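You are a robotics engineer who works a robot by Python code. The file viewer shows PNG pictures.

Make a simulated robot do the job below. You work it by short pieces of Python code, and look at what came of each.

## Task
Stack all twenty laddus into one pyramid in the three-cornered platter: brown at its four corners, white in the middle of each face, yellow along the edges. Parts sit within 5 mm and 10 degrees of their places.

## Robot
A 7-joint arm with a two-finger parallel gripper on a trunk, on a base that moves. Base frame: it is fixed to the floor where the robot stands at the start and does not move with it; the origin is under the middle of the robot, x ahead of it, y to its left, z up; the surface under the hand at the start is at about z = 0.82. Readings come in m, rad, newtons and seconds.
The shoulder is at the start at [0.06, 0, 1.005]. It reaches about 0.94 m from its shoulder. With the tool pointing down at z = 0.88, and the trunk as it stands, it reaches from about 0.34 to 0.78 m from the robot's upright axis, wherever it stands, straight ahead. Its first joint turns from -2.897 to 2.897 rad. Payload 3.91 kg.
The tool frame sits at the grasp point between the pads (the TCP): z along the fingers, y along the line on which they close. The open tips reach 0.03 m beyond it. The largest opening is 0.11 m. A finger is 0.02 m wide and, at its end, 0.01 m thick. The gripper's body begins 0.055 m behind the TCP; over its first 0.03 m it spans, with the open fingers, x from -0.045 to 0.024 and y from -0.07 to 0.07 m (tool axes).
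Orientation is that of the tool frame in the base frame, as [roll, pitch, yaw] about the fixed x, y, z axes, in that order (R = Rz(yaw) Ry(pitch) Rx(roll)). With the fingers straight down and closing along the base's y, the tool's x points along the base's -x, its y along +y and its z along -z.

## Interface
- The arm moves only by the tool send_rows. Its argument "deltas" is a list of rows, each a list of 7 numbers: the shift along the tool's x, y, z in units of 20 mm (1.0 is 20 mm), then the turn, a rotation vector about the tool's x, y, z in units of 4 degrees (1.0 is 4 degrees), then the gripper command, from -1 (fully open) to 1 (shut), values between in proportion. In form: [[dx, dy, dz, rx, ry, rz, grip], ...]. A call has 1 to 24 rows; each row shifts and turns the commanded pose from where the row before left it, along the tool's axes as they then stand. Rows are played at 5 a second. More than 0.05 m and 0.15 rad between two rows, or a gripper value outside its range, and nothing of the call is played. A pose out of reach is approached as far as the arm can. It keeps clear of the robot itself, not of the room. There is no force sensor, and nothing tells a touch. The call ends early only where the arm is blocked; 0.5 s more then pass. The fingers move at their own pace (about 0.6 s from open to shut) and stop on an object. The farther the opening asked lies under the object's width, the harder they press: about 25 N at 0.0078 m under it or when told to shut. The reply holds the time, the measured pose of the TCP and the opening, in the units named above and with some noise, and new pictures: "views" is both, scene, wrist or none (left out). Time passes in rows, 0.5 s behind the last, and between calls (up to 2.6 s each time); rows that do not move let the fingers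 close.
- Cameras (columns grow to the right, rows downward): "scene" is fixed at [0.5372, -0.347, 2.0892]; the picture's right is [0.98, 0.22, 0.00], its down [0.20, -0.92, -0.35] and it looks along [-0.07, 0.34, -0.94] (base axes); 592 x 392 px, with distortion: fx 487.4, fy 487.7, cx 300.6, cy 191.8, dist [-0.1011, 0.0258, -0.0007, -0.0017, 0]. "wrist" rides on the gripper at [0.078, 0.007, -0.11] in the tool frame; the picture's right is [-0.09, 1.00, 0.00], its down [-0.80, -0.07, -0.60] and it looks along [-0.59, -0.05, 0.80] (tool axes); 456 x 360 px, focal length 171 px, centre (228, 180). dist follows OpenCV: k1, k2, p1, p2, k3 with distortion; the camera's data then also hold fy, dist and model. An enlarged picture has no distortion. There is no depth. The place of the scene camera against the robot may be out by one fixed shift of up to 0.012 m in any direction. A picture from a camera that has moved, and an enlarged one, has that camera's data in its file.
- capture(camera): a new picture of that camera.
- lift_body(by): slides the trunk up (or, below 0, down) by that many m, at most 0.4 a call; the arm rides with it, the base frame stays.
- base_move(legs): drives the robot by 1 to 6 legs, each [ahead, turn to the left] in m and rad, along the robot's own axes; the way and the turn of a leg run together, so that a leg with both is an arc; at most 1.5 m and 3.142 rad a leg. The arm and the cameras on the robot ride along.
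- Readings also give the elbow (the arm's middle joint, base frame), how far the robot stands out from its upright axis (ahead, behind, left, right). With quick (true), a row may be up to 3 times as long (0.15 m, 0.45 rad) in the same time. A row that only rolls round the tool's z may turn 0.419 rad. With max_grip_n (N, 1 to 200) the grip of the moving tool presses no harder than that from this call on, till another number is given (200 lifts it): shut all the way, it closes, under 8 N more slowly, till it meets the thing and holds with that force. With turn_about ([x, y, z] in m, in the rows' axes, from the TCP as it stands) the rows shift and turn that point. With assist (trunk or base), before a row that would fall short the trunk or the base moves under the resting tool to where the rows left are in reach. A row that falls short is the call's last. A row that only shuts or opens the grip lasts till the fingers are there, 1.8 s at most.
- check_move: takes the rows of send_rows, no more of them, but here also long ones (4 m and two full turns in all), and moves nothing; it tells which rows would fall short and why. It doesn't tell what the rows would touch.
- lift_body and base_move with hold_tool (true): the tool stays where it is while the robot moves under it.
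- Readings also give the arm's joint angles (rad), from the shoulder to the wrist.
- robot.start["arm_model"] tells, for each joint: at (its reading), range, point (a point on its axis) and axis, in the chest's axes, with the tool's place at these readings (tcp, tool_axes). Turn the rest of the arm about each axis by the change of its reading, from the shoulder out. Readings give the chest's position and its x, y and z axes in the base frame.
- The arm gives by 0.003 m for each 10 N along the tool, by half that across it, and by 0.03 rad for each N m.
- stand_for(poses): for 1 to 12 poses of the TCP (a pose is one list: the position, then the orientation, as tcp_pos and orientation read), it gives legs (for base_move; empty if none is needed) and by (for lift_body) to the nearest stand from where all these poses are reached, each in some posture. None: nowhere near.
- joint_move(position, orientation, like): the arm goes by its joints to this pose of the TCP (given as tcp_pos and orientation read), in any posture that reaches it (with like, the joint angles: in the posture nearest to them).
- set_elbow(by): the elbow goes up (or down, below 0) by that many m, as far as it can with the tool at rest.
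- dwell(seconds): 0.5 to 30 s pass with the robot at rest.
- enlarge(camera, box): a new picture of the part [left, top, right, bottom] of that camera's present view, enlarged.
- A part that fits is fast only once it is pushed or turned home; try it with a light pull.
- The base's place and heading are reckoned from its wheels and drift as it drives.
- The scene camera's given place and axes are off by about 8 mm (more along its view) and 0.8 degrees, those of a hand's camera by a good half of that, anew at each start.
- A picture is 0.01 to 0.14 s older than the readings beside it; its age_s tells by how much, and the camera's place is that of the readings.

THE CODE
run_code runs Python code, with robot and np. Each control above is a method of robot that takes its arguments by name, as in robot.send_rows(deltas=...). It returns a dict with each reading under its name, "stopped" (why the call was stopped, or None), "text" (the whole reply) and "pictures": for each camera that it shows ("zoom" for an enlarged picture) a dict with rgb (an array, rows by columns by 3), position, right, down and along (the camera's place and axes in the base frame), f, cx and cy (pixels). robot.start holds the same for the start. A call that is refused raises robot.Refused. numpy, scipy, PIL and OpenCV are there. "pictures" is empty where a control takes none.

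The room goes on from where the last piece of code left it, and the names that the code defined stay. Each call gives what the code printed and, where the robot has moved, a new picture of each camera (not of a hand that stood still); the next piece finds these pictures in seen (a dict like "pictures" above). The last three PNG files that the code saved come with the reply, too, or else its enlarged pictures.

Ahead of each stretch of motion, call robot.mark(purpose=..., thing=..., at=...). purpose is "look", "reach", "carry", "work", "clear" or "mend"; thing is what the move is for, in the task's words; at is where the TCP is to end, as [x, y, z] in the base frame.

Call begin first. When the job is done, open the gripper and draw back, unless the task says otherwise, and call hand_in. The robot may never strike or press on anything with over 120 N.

Request:
begin()

```text
The code runs in /workdir/runs/start0.
t: 0.0
tcp_pos: [0.4089, 0.0614, 1.1614]
orientation: [3.141, -0.002, 3.141]
gripper_width: 0.11
joint angles: [-0.037, -0.112, 0.127, 1.841, 0.014, 1.408, 0.161]
elbow: [0.054, 0.0054, 1.3865]
trunk travel left (down, up): [-0.45, 0.16]
robot x, y, heading: [-0.0012, -0.0019, -0.003]
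stands out: [0.454, 0.25, 0.258, 0.258]
chest position: [0.0056, -0.0004, 1.0044]
chest axes: [[1.0, 0.0, -0.0053], [0.0, 1.0, -0.0001], [0.0053, 0.0001, 1.0]]
at 0 s; pictures: scene, wrist
```

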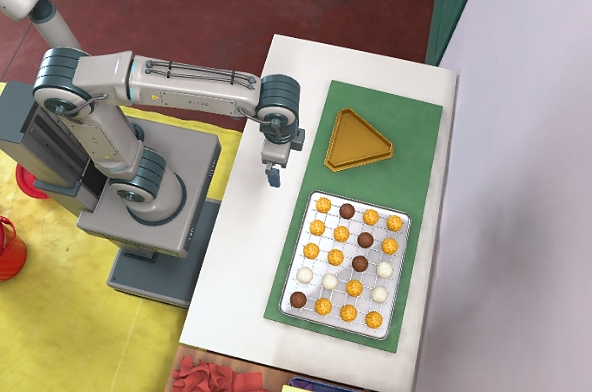

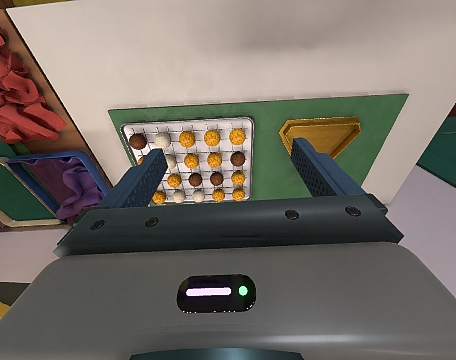

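```python
import json
print({k:(v if k!='pictures' else None) for k,v in robot.start.items()})
for k,p in robot.start['pictures'].items():
    print(k,{a:(b if a!='rgb' else b.shape) for a,b in p.items()})
z1=robot.enlarge(camera='scene',box=[270,180,420,345])
z2=robot.enlarge(camera='scene',box=[310,95,410,185])
print(z1['text']); 
for z in (z1,z2):
    print({a:(b if a!='rgb' else b.shape) for a,b in z['pictures']['zoom'].items()})
```

```text
{'stopped': None, 'text': 't: 0.0\ntcp_pos: [0.4089, 0.0614, 1.1614]\norientation: [3.141, -0.002, 3.141]\ngripper_width: 0.11\njoint angles: [-0.037, -0.112, 0.127, 1.841, 0.014, 1.408, 0.161]\nelbow: [0.054, 0.0054, 1.3865]\ntrunk travel left (down, up): [-0.45, 0.16]\nrobot x, y, heading: [-0.0012, -0.0019, -0.003]\nstands out: [0.454, 0.25, 0.258, 0.258]\nchest position: [0.0056, -0.0004, 1.0044]\nchest axes: [[1.0, 0.0, -0.0053], [0.0, 1.0, -0.0001], [0.0053, 0.0001, 1.0]]', 't': 0.0, 'tcp_pos': [0.4089, 0.0614, 1.1614], 'orientation': [3.141, -0.002, 3.141], 'gripper_width': 0.11, 'joint angles': [-0.037, -0.112, 0.127, 1.841, 0.014, 1.408, 0.161], 'elbow': [0.054, 0.0054, 1.3865], 'trunk travel left (down, up)': [-0.45, 0.16], 'robot x, y, heading': [-0.0012, -0.0019, -0.003], 'stands out': [0.454, 0.25, 0.258, 0.258], 'chest position': [0.0056, -0.0004, 1.0044], 'chest axes': [[1.0, 0.0, -0.0053], [0.0, 1.0, -0.0001], [0.0053, 0.0001, 1.0]], 'pictures': None, 'arm_model': {'at': [-0.0363, -0.1124, 0.12776, 1.8408, 0.01379, 1.40796, 0.16127], 'range': [[-2.86234, 2.86234], [-1.46608, 2.05949], [-2.56563, 2.56563], [0.03491, 2.56563], [-2.86234, 2.86234], [-2.00713, 2.00713], [-3.00197, 3.00197]], 'point': [[0.0555, -0.0001, -0.1606], [0.0547, -0.0001, -0.0006], [0.0413, -0.0006, 0.1126], [0.0471, 0.0045, 0.3811], [0.162,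 0.0237, 0.4014], [0.3942, 0.0614, 0.365], [0.3948, 0.0614, 0.295]], 'axis': [[0.0053, 0.0001, -1.0], [-0.0364, 0.9993, -0.0001], [-0.1173, -0.0042, 0.9931], [-0.1625, 0.9866, -0.0151], [0.9755, 0.1584, -0.1527], [-0.1605, 0.987, -0.0014], [0.0096, 0.0001, -1.0]], 'slides': [False, False, False, False, False, False, False], 'tcp': [0.3961, 0.0614, 0.1601], 'tool_axes': [[-1.0, 0.0001, -0.0096], [0.0001, 1.0, 0.0001], [0.0096, 0.0001, -1.0]]}}
scene {'position': array([ 0.5372, -0.347 ,  2.0892]), 'right': array([0.9765, 0.2155, 0.    ]), 'down': array([ 0.2021, -0.9158, -0.347 ]), 'along': array([-0.0748,  0.3388, -0.9379]), 'f': 487.4, 'cx': 300.6, 'cy': 191.8, 'fy': 487.7, 'dist': array([-0.1011,  0.0258, -0.0007, -0.0017,  0.    ]), 'model': 'radial', 'age_s': 0.103, 'rgb': (392, 592, 3)}
wrist {'position': array([0.331 , 0.0685, 1.2724]), 'right': array([8.96e-02, 9.96e-01, 4.00e-04]), 'down': array([ 0.8019, -0.0724,  0.5931]), 'along': array([ 0.5907, -0.0528, -0.8052]), 'f': 171.2, 'cx': 228.0, 'cy': 180.0, 'age_s': 0.092, 'rgb': (360, 456, 3)}
2.34 times; it has an f, cx and cy of its own
{'position': array([ 0.5372, -0.347 ,  2.0892]), 'right': array([0.9765, 0.2155, 0.    ]), 'down': array([ 0.2021, -0.9158, -0.347 ]), 'along': array([-0.0748,  0.3388, -0.9379]), 'f': 1140.9, 'cx': 189.6, 'cy': 27.7, 'age_s': 0.103, 'rgb': (393, 592, 3)}
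{'position': array([ 0.5372, -0.347 ,  2.0892]), 'right': array([0.9765, 0.2155, 0.    ]), 'down': array([ 0.2021, -0.9158, -0.347 ]), 'along': array([-0.0748,  0.3388, -0.9379]), 'f': 2106.5, 'cx': 36.7, 'cy': 421.9, 'age_s': 0.103, 'rgb': (393, 592, 3)}
at 0 s; pictures: 002_zoom.png, 003_zoom.png
```

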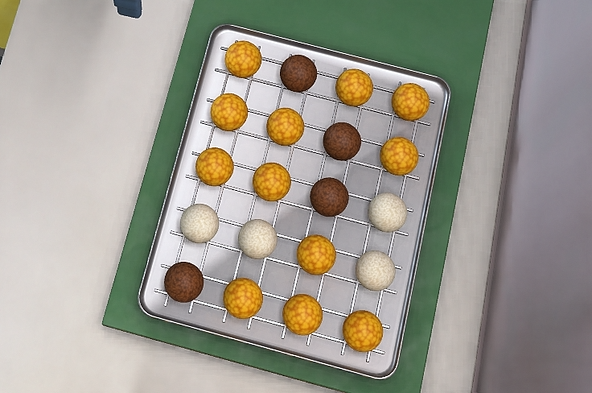

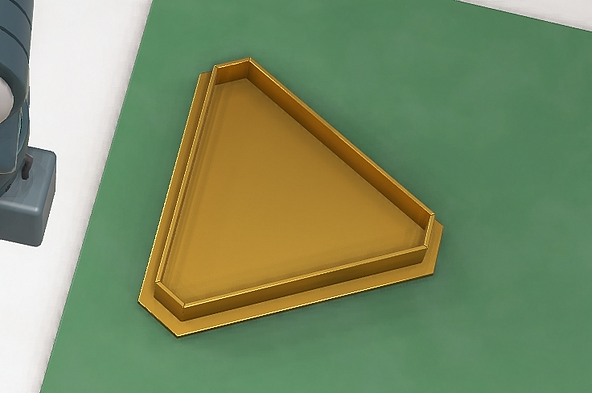

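```python
from PIL import Image
import cv2, pickle
Z={}
def zoom(name,cam,box):
    r=robot.enlarge(camera=cam,box=box); p=r['pictures']['zoom']; Z[name]=p
    Image.fromarray(p['rgb']).save(name+'.png'); print(name,r['text'],p['rgb'].shape,p['f'],p['cx'],p['cy'])
    return p
Z['s_rack']=z1['pictures']['zoom']; Z['s_plat']=z2['pictures']['zoom']
zoom('w0_rack','wrist',[115,105,265,215])
zoom('w0_plat','wrist',[270,100,370,180])
zoom('s_plat6','scene',[312,105,408,175])
```

```text
w0_rack 3.04 times; it has an f, cx and cy of its own (360, 456, 3) 520.4 343.5 240.8
w0_plat 4.50 times; it has an f, cx and cy of its own (360, 456, 3) 770.4 -186.0 360.0
s_plat6 5.55 times; it has an f, cx and cy of its own (393, 592, 3) 2703.9 -36.6 485.3
at 0 s; pictures: w0_rack.png, w0_plat.png, s_plat6.png
```

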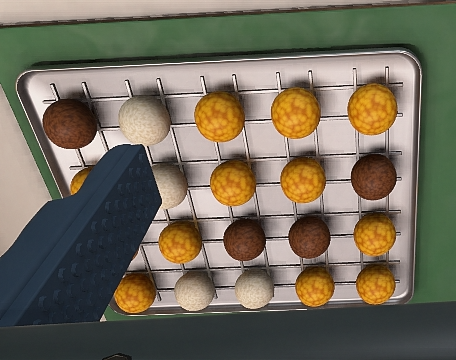

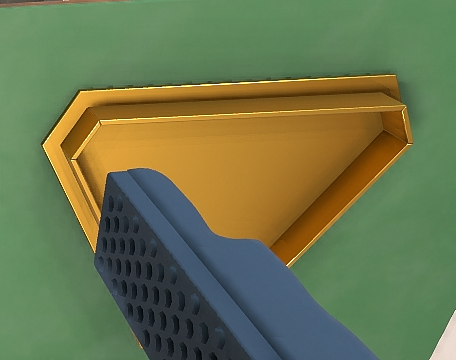

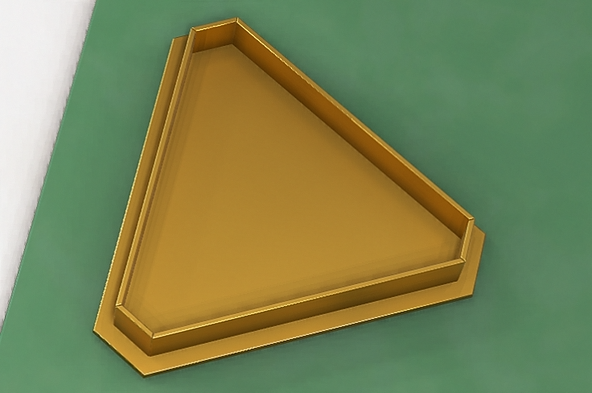

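```python
from scipy.optimize import least_squares
from scipy.ndimage import map_coordinates, gaussian_filter
def ray(p,u,v):
    x=(u-p['cx'])/p['f']; y=(v-p['cy'])/p.get('fy',p['f'])
    if 'dist' in p:
        K=np.eye(3); pt=cv2.undistortPoints(np.array([[[x,y]]],float),K,np.array(p['dist'],float)); x,y=pt[0,0]
    d=x*np.array(p['right'])+y*np.array(p['down'])+np.array(p['along']); return d/np.linalg.norm(d)
def proj(p,X):
    X=np.atleast_2d(X)-p['position']; c=np.stack([X@p['right'],X@p['down'],X@p['along']],1)
    x=c[:,0]/c[:,2]; y=c[:,1]/c[:,2]
    if 'dist' in p:
        k1,k2,p1,p2,k3=p['dist']; r2=x*x+y*y; s=1+k1*r2+k2*r2*r2+k3*r2**3
        x,y=x*s+2*p1*x*y+p2*(r2+2*x*x), y*s+p1*(r2+2*y*y)+2*p2*x*y
    return np.stack([x*p['f']+p['cx'],y*p.get('fy',p['f'])+p['cy']],1)
def onz(p,u,v,z):
    d=ray(p,u,v); return p['position']+d*(z-p['position'][2])/d[2]
def tri(obs):
    A=np.zeros((3,3)); b=np.zeros(3)
    for p,u,v in obs:
        d=ray(p,u,v); M=np.eye(3)-np.outer(d,d); A+=M; b+=M@p['position']
    X=np.linalg.solve(A,b)
    return X,[np.linalg.norm(np.cross(X-p['position'],ray(p,u,v))) for p,u,v in obs]
# rough centres: rows (i along x: 0..3), columns (j along y descending)
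S={(0,0):(243,59),(1,0):(298,73),(2,0):(353,88),(3,0):(410,102),
(0,1):(229,112),(1,1):(285,127),(2,1):(342,141),(3,1):(399,156),
(0,2):(214,167),(1,2):(271,182),(2,2):(329,197),(3,2):(387,212),
(0,3):(199,223),(1,3):(257,239),(2,3):(316,255),(3,3):(376,270),
(0,4):(183,282),(1,4):(243,298),(2,4):(302,314),(3,4):(362,331)}
W={(0,0):(372,109),(1,0):(374,177),(2,0):(375,235),(3,0):(376,285),(0,1):(295,113),(1,1):(303,180),(2,1):(309,237),(3,1):(314,287),
(0,2):(219,117),(1,2):(233,183),(2,2):(244,240),(3,2):(254,289),(0,3):(144,120),(2,3):(180,242),(3,3):(194,291),(0,4):(70,124),(3,4):(134,293)}
for k in W:
    X,e=tri([(Z['s_rack'],*S[k]),(Z['w0_rack'],*W[k])]); print(k,X.round(4),np.round(e,4))
a=Z['s_plat6']; b=Z['w0_plat']
for s,w in [((192,29),(405,108)),((237,19),(411,144)),((117,306),(101,121)),((153,336),(73,159)),((94,330),(79,90)),((143,374),(42,145)),((173,38),(396,75))]:
    X,e=tri([(a,*s),(b,*w)]); print(s,X.round(4),np.round(e,4))
```

```text
(0, 0) [0.5062 0.0776 0.8462] [0.0002 0.0002]
(1, 0) [0.5715 0.0749 0.8474] [0.0007 0.0007]
(2, 0) [0.6362 0.0714 0.8489] [0.0017 0.0017]
(3, 0) [0.7019 0.0688 0.8497] [0.0018 0.0018]
(0, 1) [0.5033 0.0116 0.8479] [0.0003 0.0003]
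(1, 1) [0.5689 0.0089 0.8473] [0.0005 0.0005]
(2, 1) [0.634  0.0063 0.8484] [0.0003 0.0003]
(3, 1) [0.6989 0.003  0.8502] [0.0008 0.0008]
(0, 2) [ 0.5002 -0.054   0.8491] [0. 0.]
(1, 2) [ 0.5655 -0.0565  0.8485] [0.0005 0.0005]
(2, 2) [ 0.6309 -0.0594  0.8495] [0.0005 0.0005]
(3, 2) [ 0.6958 -0.0619  0.8503] [0.0008 0.0008]
(0, 3) [ 0.4971 -0.1187  0.8497] [0.0002 0.0002]
(2, 3) [ 0.6282 -0.1247  0.8485] [0.0004 0.0004]
(3, 3) [ 0.6937 -0.127   0.8498] [0.0001 0.0001]
(0, 4) [ 0.4944 -0.1839  0.8498] [0.0004 0.0004]
(3, 4) [ 0.6898 -0.1927  0.8504] [0.0006 0.0006]
(192, 29) [0.4993 0.3768 0.8496] [0.0024 0.0024]
(237, 19) [0.5211 0.3883 0.8486] [0.0024 0.0024]
(117, 306) [0.4929 0.2146 0.8444] [0.0013 0.0013]
(153, 336) [0.5137 0.2015 0.8454] [0.0009 0.0009]
(94, 330) [0.483  0.209  0.8197] [0.0003 0.0003]
(143, 374) [0.5124 0.1889 0.8242] [0.0006 0.0006]
(173, 38) [0.4898 0.3842 0.8235] [0.0022 0.0022]
at 0 s; pictures: none, as the robot has not moved
```

```python
zoom('s_grip','scene',[240,115,330,195])
zoom('w0_fing','wrist',[60,110,400,250])
zoom('s_rack6','scene',[280,260,378,330])
```

```text
s_grip 4.89 times; it has an f, cx and cy of its own (393, 592, 3) 2383.5 372.5 376.7
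w0_fing 1.34 times; it has an f, cx and cy of its own (360, 456, 3) 229.6 225.3 180.0
s_rack6 5.49 times; it has an f, cx and cy of its own (393, 592, 3) 2677.4 137.3 -375.3
at 0 s; pictures: s_grip.png, w0_fing.png, s_rack6.png
```

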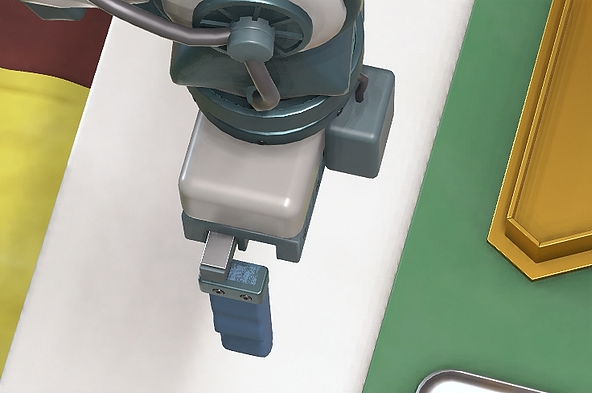

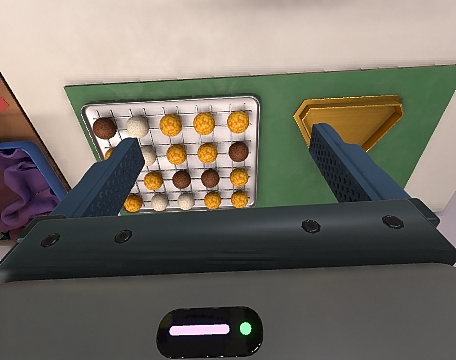

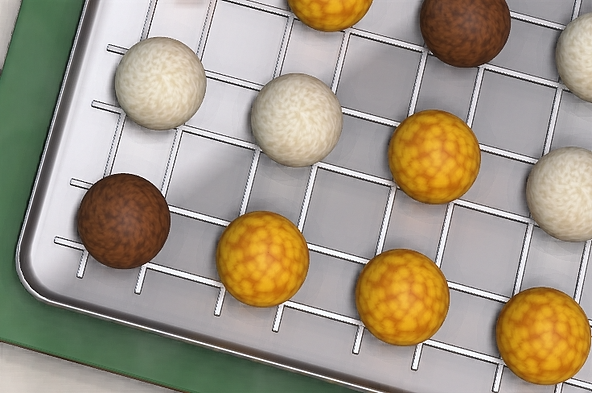

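```python
def cone_pts(p,d,ang,n=72):
    a=np.cross(d,[0.3,0.9,0.1]); a/=np.linalg.norm(a); b=np.cross(d,a); t=np.linspace(0,2*np.pi,n,endpoint=False)
    dirs=np.cos(t)[:,None]*a+np.sin(t)[:,None]*b
    return dirs
def rays(p,uv):
    x=(uv[:,0]-p['cx'])/p['f']; y=(uv[:,1]-p['cy'])/p.get('fy',p['f'])
    if 'dist' in p:
        q=cv2.undistortPoints(np.stack([x,y],1)[:,None,:].astype(float),np.eye(3),np.array(p['dist'],float))[:,0]; x,y=q[:,0],q[:,1]
    d=x[:,None]*p['right']+y[:,None]*p['down']+p['along']; return d/np.linalg.norm(d,axis=1)[:,None]
def fit_ball(p,d,ang,span=0.22,n=120,it=3):
    img=p['rgb'].astype(float); img=np.stack([gaussian_filter(img[...,c],0.6) for c in range(3)],-1)
    for k in range(it):
        dirs=cone_pts(p,d,ang,n); s=np.linspace(1-span,1+span,61)
        P=p['position']+np.cos(ang*s)[None,:,None]*d+np.sin(ang*s)[None,:,None]*dirs[:,None,:]
        uv=proj(p,P.reshape(-1,3)).reshape(n,len(s),2)
        val=np.stack([map_coordinates(img[...,c],[uv[...,1],uv[...,0]],order=1,mode='nearest') for c in range(3)],-1)
        g=np.linalg.norm(val[:,2:]-val[:,:-2],axis=-1); j=g.argmax(1)+1
        e=uv[np.arange(n),j]; R=rays(p,e)
        a=dirs[0]; b=np.cross(d,a)
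        def res(x):
            dd=d+x[0]*a+x[1]*b; dd/=np.linalg.norm(dd); return (np.arccos(np.clip(R@dd,-1,1))-x[2])*p['f']
        r=least_squares(res,[0,0,ang],loss='cauchy',f_scale=0.4)
        d=d+r.x[0]*a+r.x[1]*b; d/=np.linalg.norm(d); ang=r.x[2]; span=max(span*0.6,0.08)
    return d,ang,np.mean(np.abs(res_:=r.fun)<0.7),e
# 6x zooms of the whole rack
boxes=[[280,260,378,325],[300,280,398,345],[295,192,393,257],[320,200,418,265],[290,228,388,293],[315,240,413,305]]
RZ=[robot.enlarge(camera='scene',box=b)['pictures']['zoom'] for b in boxes]
B0={}
for k in S:
    X=onz(Z['s_rack'],*S[k],0.849); out=[]
    for p in RZ:
        u,v=proj(p,X)[0]
        if 55<u<592-55 and 55<v<393-55:
            d=X-p['position']; L=np.linalg.norm(d); d/=L
            d,ang,q,e=fit_ball(p,d,0.0215/L)
            t=(0.849-p['position'][2])/d[2]; out.append([*(p['position']+t*d)[:2],2*t*np.sin(ang),q])
    B0[k]=np.mean(out,0) if out else None
    print(k,np.round(out,4).tolist())
```

```text
(0, 0) [[0.5059, 0.0765, 0.043, 0.625]]
(1, 0) [[0.5712, 0.0736, 0.0427, 0.75], [0.5712, 0.0736, 0.0427, 0.725]]
(2, 0) [[0.6361, 0.0704, 0.0429, 0.6583], [0.6362, 0.0704, 0.0429, 0.675]]
(3, 0) [[0.7013, 0.0674, 0.0429, 0.725]]
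(0, 1) [[0.5032, 0.0115, 0.0428, 0.7083]]
(1, 1) [[0.5682, 0.0085, 0.0428, 0.675], [0.5683, 0.0084, 0.0429, 0.6917]]
(2, 1) [[0.6333, 0.0055, 0.0428, 0.7833], [0.6334, 0.0054, 0.0428, 0.7667], [0.6335, 0.0057, 0.0427, 0.7917]]
(3, 1) [[0.6985, 0.0024, 0.0429, 0.7083]]
(0, 2) [[0.5003, -0.0534, 0.0428, 0.725]]
(1, 2) [[0.5654, -0.0564, 0.0429, 0.7083], [0.5653, -0.0564, 0.0429, 0.7667]]
(2, 2) [[0.6306, -0.0594, 0.0427, 0.8], [0.6305, -0.0594, 0.0427, 0.7917]]
(3, 2) [[0.6953, -0.063, 0.0425, 0.3]]
(0, 3) [[0.4974, -0.1184, 0.0429, 0.65], [0.4974, -0.1185, 0.0428, 0.6833]]
(1, 3) [[0.5623, -0.1215, 0.043, 0.55], [0.5625, -0.1215, 0.043, 0.5333], [0.5625, -0.1215, 0.0429, 0.5333]]
(2, 3) [[0.6275, -0.1244, 0.0428, 0.7083], [0.6276, -0.1245, 0.0428, 0.7167]]
(3, 3) [[0.6927, -0.1273, 0.0429, 0.5583], [0.6926, -0.1275, 0.043, 0.5583]]
(0, 4) [[0.4945, -0.1835, 0.0427, 0.775]]
(1, 4) [[0.5597, -0.1865, 0.0428, 0.7833], [0.5597, -0.1864, 0.0427, 0.7833]]
(2, 4) [[0.6246, -0.1895, 0.0428, 0.725], [0.6247, -0.1894, 0.0428, 0.7417]]
(3, 4) [[0.6898, -0.1924, 0.0428, 0.7167]]
at 0 s; pictures: 013_zoom.png, 014_zoom.png, 015_zoom.png
```

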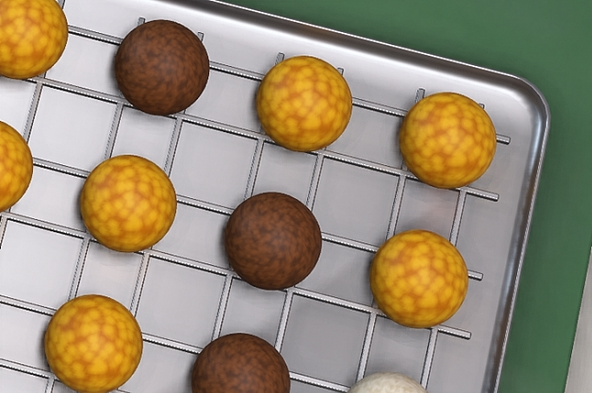

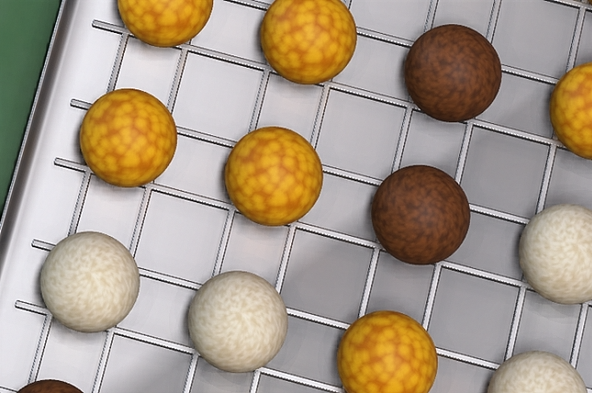

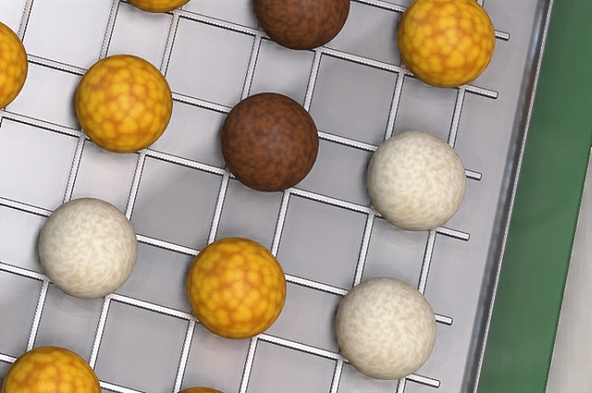

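```python
def crop(p,box,s,name,pts=None,lines=None):
    im=p['rgb'] if isinstance(p,dict) else p
    l,t,r,b=box; c=cv2.resize(im[t:b,l:r],None,fx=s,fy=s,interpolation=cv2.INTER_CUBIC).copy()
    f=lambda q:(int(round(((q[0]-l+0.5)*s-0.5)*16)),int(round(((q[1]-t+0.5)*s-0.5)*16)))
    if pts is not None:
        for q in pts: cv2.circle(c,f(q),32,(255,0,255),-1,cv2.LINE_AA,4)
    if lines is not None:
        for L in lines:
            for a,b_ in zip(L[:-1],L[1:]): cv2.line(c,f(a),f(b_),(0,255,255),1,cv2.LINE_AA,4)
    Image.fromarray(c).save(name+'.png')
crop(Z['s_plat6'],[80,0,500,393],2.5,'a')
crop(Z['w0_plat'],[30,60,430,290],3,'b')
```

```text
at 0 s; pictures: a.png, b.png
```

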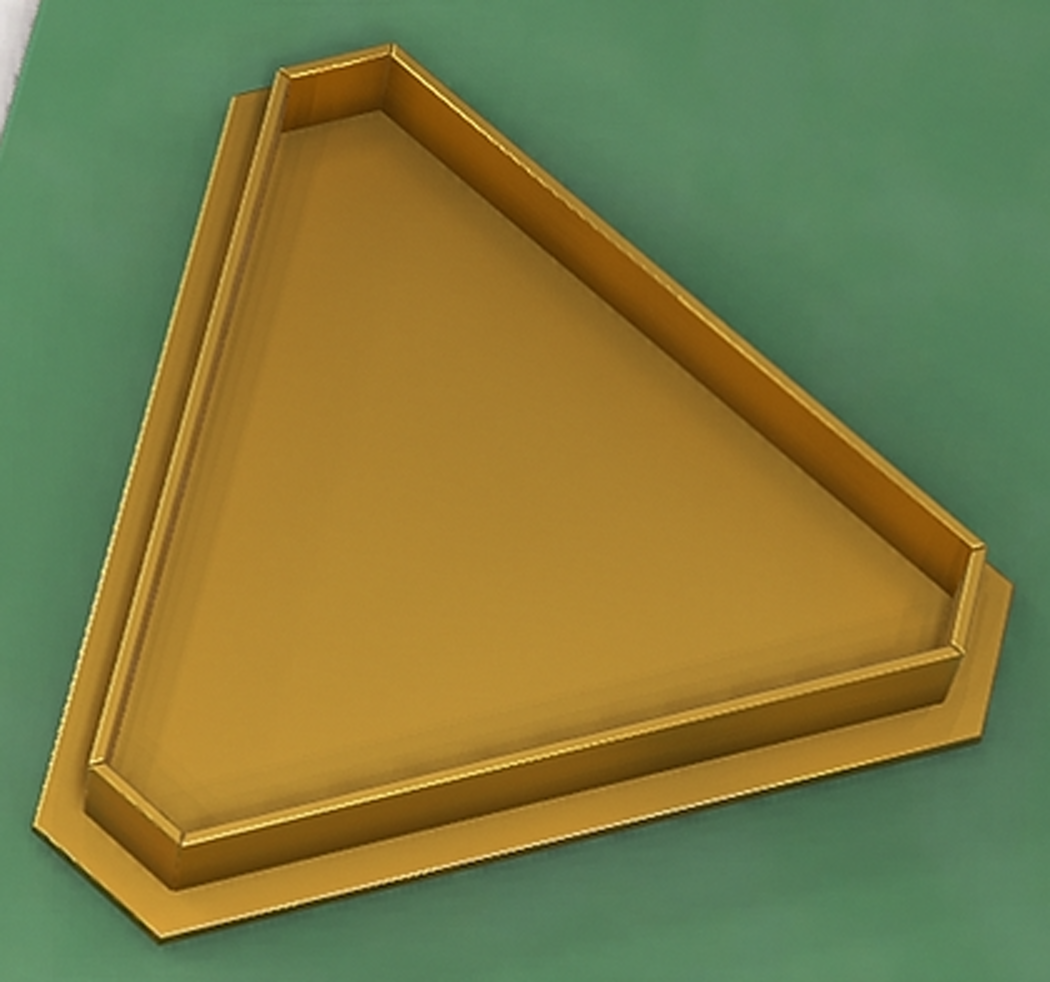

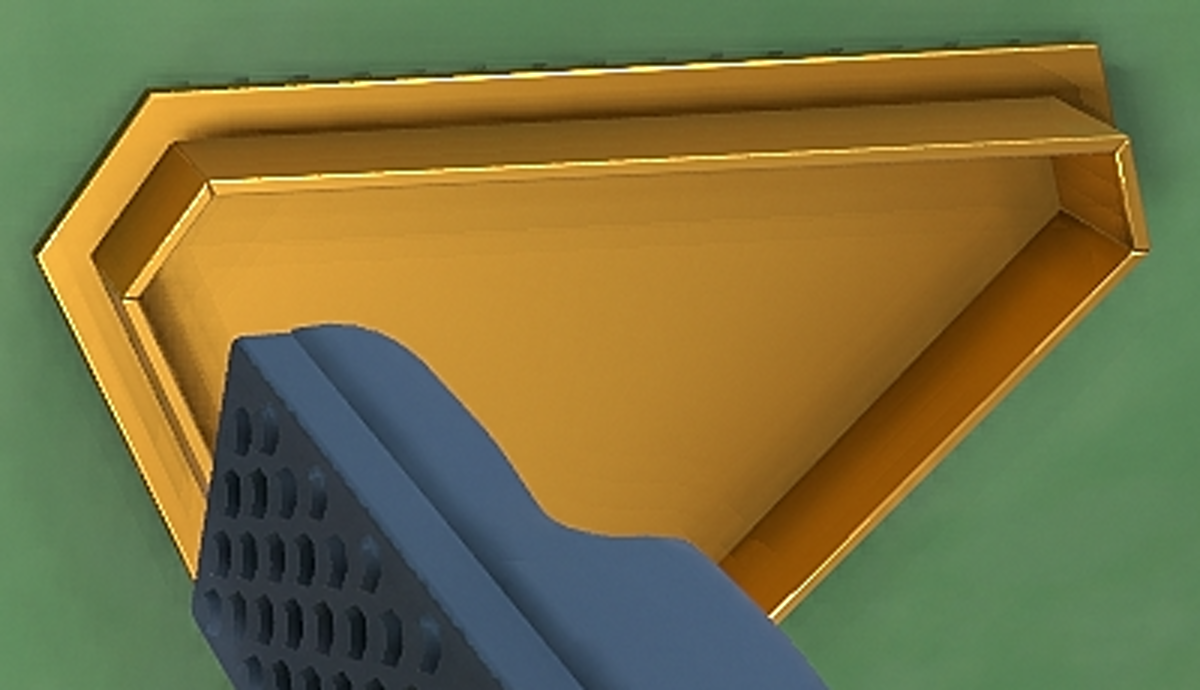

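```python
from scipy.spatial.transform import Rotation as Rot
for i in range(4):
    r=robot.capture(camera='wrist'); p=r['pictures']['wrist']
    print({k:v for k,v in r.items() if k not in('pictures',)}, p['position'],p['right'],p['along'])
def uncrop(q,off,s): return ((q[0]+0.5)/s-0.5+off[0],(q[1]+0.5)/s-0.5+off[1])
PA={'ot':dict(A1=(277,69),A2=(393,43),B1=(987,547),B2=(964,655),C1=(183,846),C2=(89,765)),
'it':dict(A1=(288,78),A2=(390,55),B1=(973,550),B2=(952,645),C1=(186,833),C2=(103,761)),
'if':dict(A2=(381,110)),'of':dict(C1=(176,890),C2=(84,810),B2=(944,702)),
'fl':dict(A1=(231,97),B1=(1013,584),B2=(980,736),C1=(161,938),C2=(34,823))}
PB={'ot':dict(C2=(210,180),C1=(122,299),A1=(1128,135),A2=(1149,253)),
'it':dict(C2=(214,195),C1=(138,299),A1=(1116,151),A2=(1132,250)),'if':dict(A2=(1060,209)),
'of':dict(C2=(177,142),C1=(92,257),A1=(1056,96)),'fl':dict(C2=(150,93),C1=(37,257),A1=(1097,45))}
def hexv(cx,cy,yaw,a,b,z,name):
    th={'B':0,'A':2*np.pi/3,'C':-2*np.pi/3}[name[0]]+yaw
    h=(a-0.5*b)/np.sin(np.pi/3)*(1 if name[1]=='1' else -1)
    return np.array([cx+b*np.cos(th)-h*np.sin(th),cy+b*np.sin(th)+h*np.cos(th),z])
def platpt(P,kind,name):
    a,b,t=P['pa'],P['pb'],P['pt']
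    aa,bb,z={'ot':(a+t,b+t,P['pzt']),'it':(a,b,P['pzt']),'if':(a,b,P['pzf']),'of':(a+t,b+t,P['pzf']),'fl':(P['fa'],P['fb'],P['pzf'])}[kind]
    return hexv(P['px'],P['py'],P['pyaw'],aa,bb,z,name)
def rackpt(P,k):
    c,s=np.cos(P['ryaw']),np.sin(P['ryaw']); u=(k[0]-1.5)*P['rp']; v=(2-k[1])*P['rp']
    return np.array([P['rx']+c*u-s*v,P['ry']+s*u+c*v,P['rz']])
def camR(p):
    M=np.stack([p['right'],p['down'],p['along']],1); U,_,Vt=np.linalg.svd(M); return U@Vt
def fixcam(p,P,cam,view=None):
    R=camR(p); pre=cam[0]
    pos=p['position']+R@np.array([P[pre+'t%d'%i] for i in range(3)]); R=R@Rot.from_rotvec([P[pre+'r%d'%i] for i in range(3)]).as_matrix()
    if view is not None and view+'t0' in P:
        pos=pos+np.array([P[view+'t%d'%i] for i in range(3)]); R=Rot.from_rotvec([P[view+'r%d'%i] for i in range(3)]).as_matrix()@R
    q=dict(p); q.update(position=pos,right=R[:,0],down=R[:,1],along=R[:,2]); return q
P={'px':0.555,'py':0.293,'pyaw':-0.04,'pa':0.059,'pb':0.096,'pt':0.003,'pzt':0.846,'pzf':0.824,'fa':0.07,'fb':0.108,
   'rx':0.598,'ry':-0.058,'rz':0.849,'ryaw':-0.046,'rp':0.0651,'D':0.0428}
PRI={}
for i in range(3):
    for n,s in (('st',0.008),('sr',0.010),('wt',0.003),('wr',0.006)): P[n+str(i)]=0.; PRI[n+str(i)]=s
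OBS=[]  # (type, pic, cam, view, key, data, sigma)
for T,p,cam,off,s in ((PA,Z['s_plat6'],'scene',(80,0),2.5),(PB,Z['w0_plat'],'wrist',(30,60),3)):
    for kind in T:
        for n,q in T[kind].items(): OBS.append(('plat',p,cam,None,(kind,n),np.array(uncrop(q,off,s)),0.7))
def add_balls(p,cam,view,keys,qmin=0.5,sig=0.4,verbose=False):
    q=fixcam(p,P,cam,view); H,Wd=p['rgb'].shape[:2]; n=0
    for k in keys:
        X=rackpt(P,k); d=X-q['position']; L=np.linalg.norm(d); d/=L; u,v=proj(q,X)[0]; rp=q['f']*P['D']/2/L*1.1
        if rp<u<Wd-rp and rp<v<H-rp:
            d,ang,ql,e=fit_ball(q,d,np.arcsin(P['D']/2/L))
            if verbose: print(k,round(ql,2),round(2*L*np.sin(ang),4))
            if ql>qmin:
                OBS.append(('ball',p,cam,view,k,np.r_[camR(q).T@d,ang],sig)); n+=1
    return n
for p in RZ: add_balls(p,'scene',None,S.keys())
print(add_balls(Z['w0_rack'],'wrist',None,W.keys(),verbose=True))
def resid(Pq):
    out=[]; cache={}
    for t,p,cam,view,key,dat,sig in OBS:
        if id(p) not in cache: cache[id(p)]=fixcam(p,Pq,cam,view)
        q=cache[id(p)]
        if t=='plat': out+=list((proj(q,platpt(Pq,*key))[0]-dat)/sig)
        elif t=='ball':
            X=rackpt(Pq,key)-q['position']; L=np.linalg.norm(X); c=np.array([X@q['right'],X@q['down'],X@q['along']])/L
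            out+=list((c-dat[:3])*q['f']/sig); out.append((np.arcsin(Pq['D']/2/L)-dat[3])*q['f']/sig)
    out+=[Pq[k]/s for k,s in PRI.items()]
    return np.array(out)
def solve():
    ks=list(P); r=least_squares(lambda x:resid(dict(zip(ks,x))),[P[k] for k in ks],loss='soft_l1',x_scale=0.001)
    P.update(zip(ks,r.x)); sd=np.sqrt(np.diag(np.linalg.pinv(r.jac.T@r.jac)))
    print('rms',np.sqrt(np.mean(r.fun**2)).round(2),' '.join('%s=%.4f(%.1f)'%(k,P[k],s*1e3) for k,s in zip(ks,sd) if not k.startswith('v')))
    return r
r=solve()
```

```text
{'stopped': None, 'text': 'taken', 'taken': ''} [0.331  0.0685 1.2724] [8.96e-02 9.96e-01 4.00e-04] [ 0.5907 -0.0528 -0.8052]
{'stopped': None, 'text': 'taken', 'taken': ''} [0.331  0.0685 1.2724] [8.96e-02 9.96e-01 4.00e-04] [ 0.5907 -0.0528 -0.8052]
{'stopped': None, 'text': 'taken', 'taken': ''} [0.331  0.0685 1.2724] [8.96e-02 9.96e-01 4.00e-04] [ 0.5907 -0.0528 -0.8052]
{'stopped': None, 'text': 'taken', 'taken': ''} [0.331  0.0685 1.2724] [8.96e-02 9.96e-01 4.00e-04] [ 0.5907 -0.0528 -0.8052]
(0, 0) 0.84 0.0429
(1, 0) 0.91 0.0429
(2, 0) 0.76 0.0429
(3, 0) 0.79 0.043
(0, 1) 0.78 0.0427
(1, 1) 0.73 0.0429
(2, 1) 0.87 0.0426
(3, 1) 0.74 0.0428
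(0, 2) 0.76 0.0428
(1, 2) 0.75 0.0428
(2, 2) 0.87 0.0426
(3, 2) 0.62 0.0437
(0, 3) 0.64 0.043
(2, 3) 0.76 0.0427
(3, 3) 0.69 0.0434
(0, 4) 0.78 0.0426
(3, 4) 0.54 0.0447
17
rms 0.47 px=0.5553(3.9) py=0.2905(4.3) pyaw=-0.0377(6.3) pa=0.0595(0.6) pb=0.0995(0.9) pt=0.0026(0.1) pzt=0.8533(5.7) pzf=0.8304(5.9) fa=0.0711(0.7) fb=0.1111(1.1) rx=0.5973(3.9) ry=-0.0574(3.6) rz=0.8528(5.7) ryaw=-0.0390(6.2) rp=0.0650(0.6) D=0.0427(0.4) st0=-0.0086(4.8) sr0=0.0054(1.7) wt0=0.0009(3.1) wr0=-0.0010(2.2) st1=0.0064(3.9) sr1=0.0055(2.9) wt1=0.0006(3.1) wr1=-0.0034(3.9) st2=0.0001(7.9) sr2=-0.0080(5.9) wt2=0.0001(3.0) wr2=-0.0027(5.1)
at 0 s; pictures: none, as the robot has not moved
```

```python
R0=np.diag([-1.,1.,-1.])
def Rz(a): return Rot.from_rotvec([0,0,a]).as_matrix()
def meas(r): return np.array(r['tcp_pos']),Rot.from_euler('xyz',r['orientation']).as_matrix()
CMD={}; CMD['p'],CMD['R']=meas(robot.start); CMD['g']=-1.
def gw(w): return float(np.clip(1-w/0.055,-1,1))
def ease(t,t0,t1,a=0.5,b=0.5):
    # smooth 0..1; speed ramps up over fraction a and down over fraction b
    s=np.linspace(0,1,401); v=np.ones_like(s)
    v=np.where(s<a,np.sin(np.pi/2*s/a)**2,v); v=np.where(s>1-b,np.sin(np.pi/2*(1-s)/b)**2,v)
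    c=np.r_[0,np.cumsum((v[1:]+v[:-1])/2)]; c/=c[-1]
    return np.interp((np.asarray(t,float)-t0)/(t1-t0),s,c)
def to_rows(poses):
    p,R=CMD['p'],CMD['R']; rows=[]
    for q,Q,g in poses:
        d=R.T@(q-p)/0.02; w=Rot.from_matrix(R.T@Q).as_rotvec()/np.radians(4)
        rows.append([float(x) for x in (*d,*w,g)]); p,R=q,Q
    return rows
def limits(rows):
    a=np.array(rows); return np.linalg.norm(a[:,:3],axis=1).max()*0.02,np.linalg.norm(a[:,3:6],axis=1).max()*np.radians(4)
LOG=[]
def play(poses,views='none',**kw):
    rows=to_rows(poses); r=robot.send_rows(deltas=rows,views=views,**kw)
    CMD['p'],CMD['R'],CMD['g']=poses[-1]
    p,R=meas(r); e=p-CMD['p']; w=Rot.from_matrix(R@CMD['R'].T).as_rotvec()
    LOG.append((CMD['p'].copy(),CMD['R'].copy(),r))
    print('t',r['t'],'n',len(rows),'tcp',p,'err mm',(e*1e3).round(1),'rot mrad',(w*1e3).round(1),'w',r['gripper_width'],'stopped',r['stopped'])
    return r
def slerp(Ra,Rb,s): return Rot.from_rotvec(Rot.from_matrix(Rb@Ra.T).as_rotvec()*s).as_matrix()@Ra
def line(p1,R1,g1,n,a=0.4,b=0.5):
    p0,Ra,g0=CMD['p'],CMD['R'],CMD['g']
    return [(p0+(p1-p0)*s,slerp(Ra,R1,s),g0+(g1-g0)*s) for s in ease(np.arange(1,n+1),0,n,a,b)]
k=(0,3); X=rackpt(P,k); print(X)
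RD=Rz(P['pyaw'])@R0
tgt=X+[0,0,0.027+0.060]
poses=line(tgt,RD,gw(0.054),12)
print(limits(to_rows(poses))); print(robot.check_move(deltas=to_rows(poses))['text'])
robot.mark(purpose='reach',thing='white laddu',at=tgt.tolist())
r=play(poses,views='both'); print(r['text'])
```

```text
[ 0.4973336  -0.11853966  0.85276629]
(np.float64(0.045282575668105035), np.float64(0.005635958229199592))
every row is in reach
t 3.4 n 12 tcp [ 0.496  -0.1171  0.9407] err mm [-1.3  1.4  0.9] rot mrad [-2.7 -3.9  3.1] w 0.0549 stopped None
t: 3.4
tcp_pos: [0.496, -0.1171, 0.9407]
orientation: [-3.139, 0.004, 3.107]
gripper_width: 0.0549
joint angles: [0.211, 0.332, -0.066, 1.969, 0.031, 0.834, -0.26]
elbow: [0.2154, -0.0348, 1.354]
joints allow a turn about the tool's z of: [4.189, -3.665]
trunk travel left (down, up): [-0.45, 0.16]
robot x, y, heading: [-0.0012, -0.0019, -0.003]
stands out: [0.55, 0.25, 0.258, 0.258]
chest position: [0.0056, -0.0004, 1.0044]
chest axes: [[1.0, 0.0, -0.0053], [0.0, 1.0, -0.0001], [0.0053, 0.0001, 1.0]]
at 3 s; pictures: scene, wrist
```

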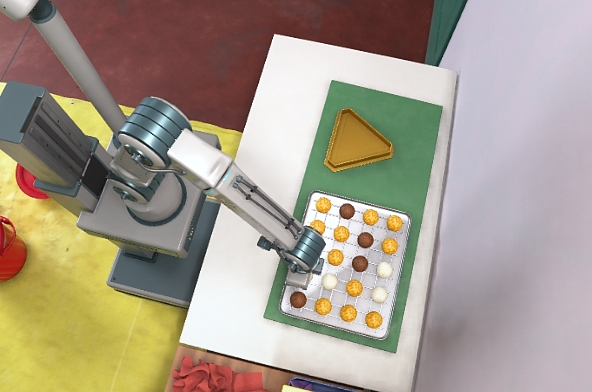

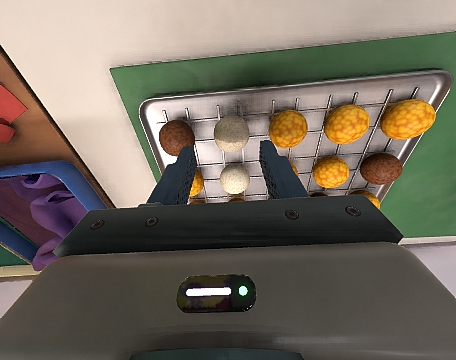

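```python
print(r['pictures']['wrist']['position'],seen['wrist']['position'])
p1=zoom('w1_a','wrist',[150,100,320,210]); p2=zoom('w1_b','wrist',[290,85,445,200]); p3=zoom('w1_c','wrist',[175,108,285,195])
print(p1['position'],p2['position'],p1['along'],r['pictures']['wrist']['along'])
def newview(v,st=0.0005,sr=0.002):
    for i in range(3):
        P[v+'t%d'%i]=0.;PRI[v+'t%d'%i]=st;P[v+'r%d'%i]=0.;PRI[v+'r%d'%i]=sr
newview('v1')
print(add_balls(p1,'wrist','v1',[(0,4),(0,3),(0,2),(1,3)],verbose=True))
print(add_balls(p2,'wrist','v1',[(0,1),(0,0),(1,1),(1,0)],verbose=True))
print(add_balls(p3,'wrist','v1',[(0,3),(1,3)],verbose=True))
rr=solve()
```

```text
[ 0.4183 -0.1087  1.0506] [ 0.4183 -0.1087  1.0506]
w1_a 2.68 times; it has an f, cx and cy of its own (360, 456, 3) 459.2 209.2 247.1
w1_b 2.94 times; it has an f, cx and cy of its own (360, 456, 3) 503.7 -182.4 290.3
w1_c 4.14 times; it has an f, cx and cy of its own (360, 456, 3) 708.4 219.7 297.9
[ 0.4183 -0.1087  1.0506] [ 0.4183 -0.1087  1.0506] [ 0.5928 -0.0723 -0.8022] [ 0.5928 -0.0723 -0.8022]
(0, 4) 0.54 0.0435
(0, 3) 0.64 0.0432
(0, 2) 0.72 0.0433
(1, 3) 0.68 0.0433
4
(0, 1) 0.7 0.043
(0, 0) 0.72 0.0426
(1, 1) 0.72 0.0432
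(1, 0) 0.76 0.0429
4
(0, 3) 0.59 0.0433
(1, 3) 0.54 0.0431
2
rms 0.49 px=0.5507(3.9) py=0.2871(3.2) pyaw=-0.0340(3.9) pa=0.0584(0.2) pb=0.0978(0.3) pt=0.0025(0.1) pzt=0.8616(3.5) pzf=0.8392(3.5) fa=0.0698(0.2) fb=0.1091(0.3) rx=0.5932(3.5) ry=-0.0545(3.1) rz=0.8608(3.4) ryaw=-0.0352(3.9) rp=0.0638(0.2) D=0.0419(0.1) st0=-0.0084(4.2) sr0=0.0060(1.6) wt0=0.0004(2.9) wr0=0.0002(1.7) st1=0.0043(3.5) sr1=0.0041(2.4) wt1=0.0018(3.7) wr1=-0.0008(2.0) st2=0.0157(4.2) sr2=-0.0116(3.7) wt2=-0.0003(3.0) wr2=-0.0055(3.4)
at 3 s; pictures: w1_a.png, w1_b.png, w1_c.png
```

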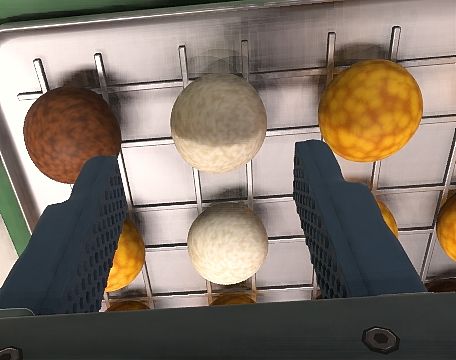

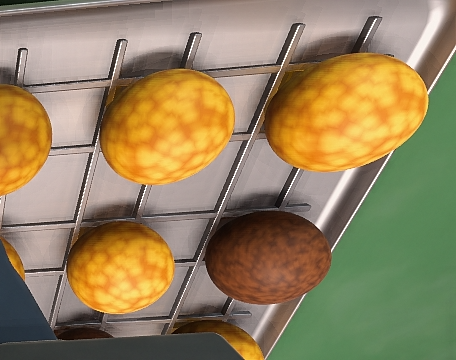

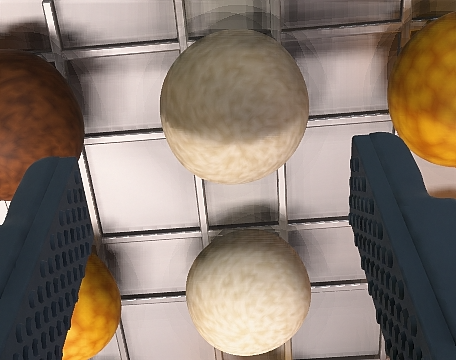

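```python
pl=zoom('w1_fl','wrist',[150,138,226,198]); pr=zoom('w1_fr','wrist',[240,133,316,193])
crop(pl,[100,20,330,340],3,'a'); crop(pr,[90,20,320,340],3,'b'); crop(Z['w0_rack'],[60,130,190,290],5,'c')
```

```text
w1_fl 6.00 times; it has an f, cx and cy of its own (360, 456, 3) 1027.2 468.0 252.0
w1_fr 6.00 times; it has an f, cx and cy of its own (360, 456, 3) 1027.2 -72.0 282.0
at 3 s; pictures: a.png, b.png, c.png
```

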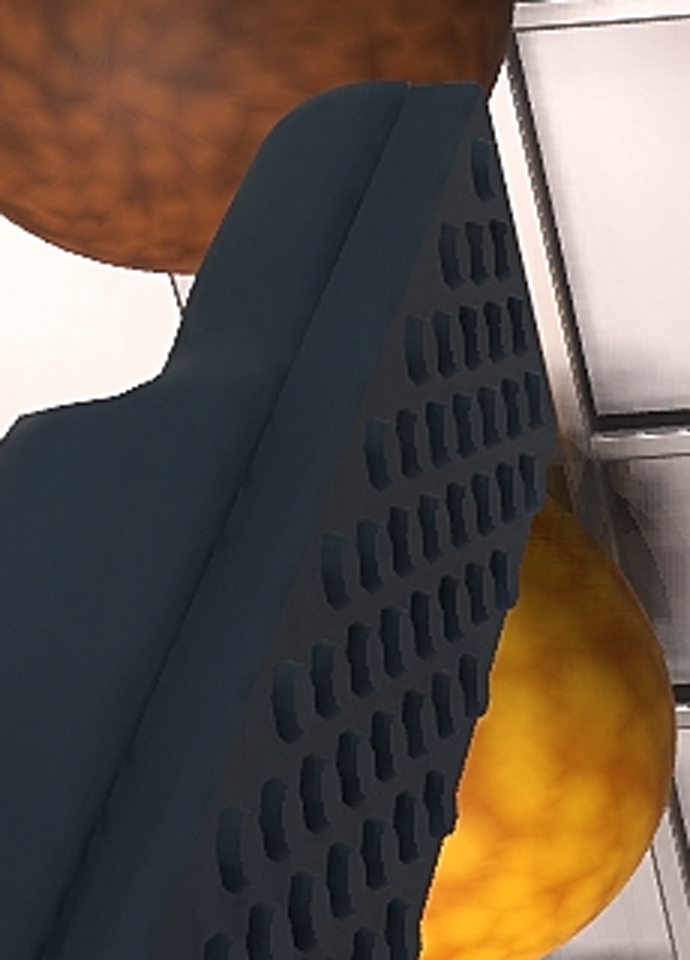

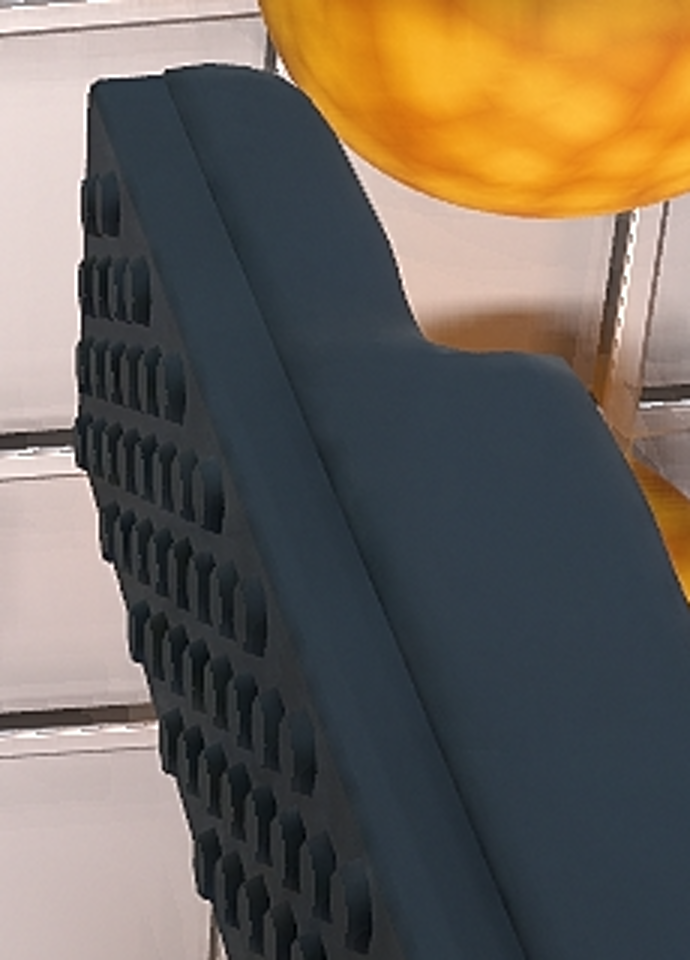

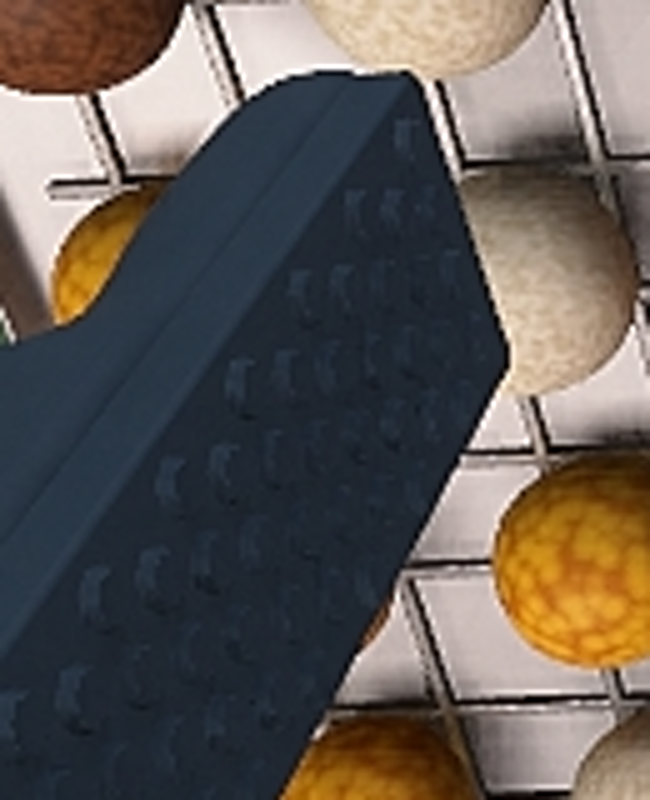

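```python
r1=r
T0=meas(robot.start); T1=meas(r1)
P.update(fx=0.01,fdz=0.,fdy=0.); PRI.update(fdz=0.0003,fdy=0.0007)
FOBS=[(pl,T1,0.0549,-1,1,uncrop((482,84),(100,20),3)),(pl,T1,0.0549,-1,-1,uncrop((558,445),(100,20),3)),
(pr,T1,0.0549,1,1,uncrop((91,82),(90,20),3)),(pr,T1,0.0549,1,-1,uncrop((77,450),(90,20),3)),
(Z['w0_rack'],T0,0.11,-1,1,uncrop((416,72),(60,130),5)),(Z['w0_rack'],T0,0.11,-1,-1,uncrop((510,362),(60,130),5)),
(Z['w0_plat'],T0,0.11,1,1,uncrop((234,340),(30,60),3)),(Z['w0_plat'],T0,0.11,1,-1,uncrop((192,608),(30,60),3))]
for pp,T in ((pl,T1),(Z['w0_rack'],T0)): print(T[1].T@(pp['position']-T[0]), T[1].T@pp['along'])
resid0=resid
def fres(Pq):
    out=[]
    for p,T,w,sy,sx,uv in FOBS:
        X=T[0]+T[1]@np.array([sx*Pq['fx'],sy*(w/2+Pq['fdy']),0.03+Pq['fdz']])
        out+=list((proj(fixcam(p,Pq,'wrist'),X)[0]-uv)/1.2)
    return np.array(out)
print(fres(P).round(1))
def resid(Pq): return np.r_[resid0(Pq),fres(Pq)]
rr=solve(); print(fres(P).round(1)); print(rackpt(P,(0,3)))
```

```text
[ 0.07750381  0.0054219  -0.11022532] [-0.59173235 -0.04966816  0.80470484]
[ 0.07812604  0.00711952 -0.11083977] [-0.59234041 -0.0529264   0.8039857 ]
[ 21.5  11.5  19.7   5.   -6.1  13.7  -4.6   8.5  12.8   6.7  12.3   4.7
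 -17.2  11.2 -15.3  10.3]
rms 0.68 px=0.5584(1.5) py=0.2876(0.8) pyaw=-0.0344(2.5) pa=0.0584(0.2) pb=0.0978(0.3) pt=0.0025(0.1) pzt=0.8513(2.3) pzf=0.8288(2.4) fa=0.0698(0.2) fb=0.1091(0.3) rx=0.6008(1.3) ry=-0.0542(0.6) rz=0.8506(2.2) ryaw=-0.0357(2.4) rp=0.0639(0.2) D=0.0419(0.1) st0=-0.0016(2.8) sr0=0.0057(1.6) wt0=0.0018(0.2) wr0=-0.0000(1.5) st1=0.0086(2.2) sr1=0.0046(2.1) wt1=0.0017(0.5) wr1=-0.0014(1.5) st2=0.0245(3.1) sr2=-0.0112(2.3) wt2=0.0122(2.2) wr2=-0.0053(2.0) fx=0.0096(0.2) fdz=-0.0000(0.3) fdy=0.0001(0.4)
[ 0.3  0.   0.9 -1.8  0.6 -0.3  1.5 -0.3 -4.3  1.5 -2.9  1.7 -2.1 -0.1
 -1.8  3.1]
[ 0.50276457 -0.11456326  0.85062956]
at 3 s; pictures: none, as the robot has not moved
```

```python
Mn=np.stack([[-0.09,1.0,0.0],[-0.80,-0.07,-0.60],[-0.59,-0.05,0.80]],1)
Ms=[T[1].T@camR(pp) for pp,T in ((pl,T1),(Z['w0_rack'],T0))]
Mn=Rot.from_matrix(Ms).mean().as_matrix(); print(Mn.round(4))
cn=np.array([0.078,0.007,-0.110])
def tray(p,uv): return Mn@np.array([(uv[0]-p['cx'])/p['f'],(uv[1]-p['cy'])/p['f'],1])
for sx in (1,-1):
  for w in (0.0549,0.11):
    ds=[tray(p,uv) for p,T,ww,sy,s,uv in FOBS if ww==w and s==sx]; ds=[d/d[2] for d in ds]
    L=w/(ds[1][1]-ds[0][1]); print(sx,w,[(cn+L*d).round(4) for d in ds])
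print(robot.start['pictures']['wrist']['f'])
```

```text
[[-0.0881 -0.8011 -0.592 ]
 [ 0.9961 -0.0716 -0.0513]
 [-0.0013 -0.5942  0.8043]]
1 0.0549 [array([ 0.0191, -0.0268,  0.0209]), array([0.0188, 0.0281, 0.0209])]
1 0.11 [array([ 0.0185, -0.0544,  0.0232]), array([0.0174, 0.0556, 0.0232])]
-1 0.0549 [array([-0.0004, -0.0271,  0.0209]), array([-0.0004,  0.0278,  0.0209])]
-1 0.11 [array([-0.0005, -0.0547,  0.0229]), array([-0.001 ,  0.0553,  0.0229])]
171.2
at 3 s; pictures: none, as the robot has not moved
```

```python
ps=zoom('s1_grip','scene',[255,240,353,305])
def fingerlines(T,w,sy):
    L=[]
    for y in (w/2,w/2+0.01):
        L.append([T[0]+T[1]@np.array([x,sy*y,z]) for x,z in ((0.01,-0.02),(0.01,0.03),(-0.01,0.03),(-0.01,-0.02))])
    return L
q=fixcam(Z['s_grip'],P,'scene'); crop(q,[150,200,340,380],5,'a',lines=[proj(q,np.array(L)) for L in fingerlines(T0,0.11,-1)])
q=fixcam(ps,P,'scene'); crop(q,[150,80,450,380],3,'b',lines=[proj(q,np.array(L)) for L in fingerlines(T1,0.0549,-1)])
```

```text
s1_grip 5.97 times; it has an f, cx and cy of its own (393, 592, 3) 2908.3 274.8 -288.0
at 3 s; pictures: s1_grip.png, a.png, b.png
```

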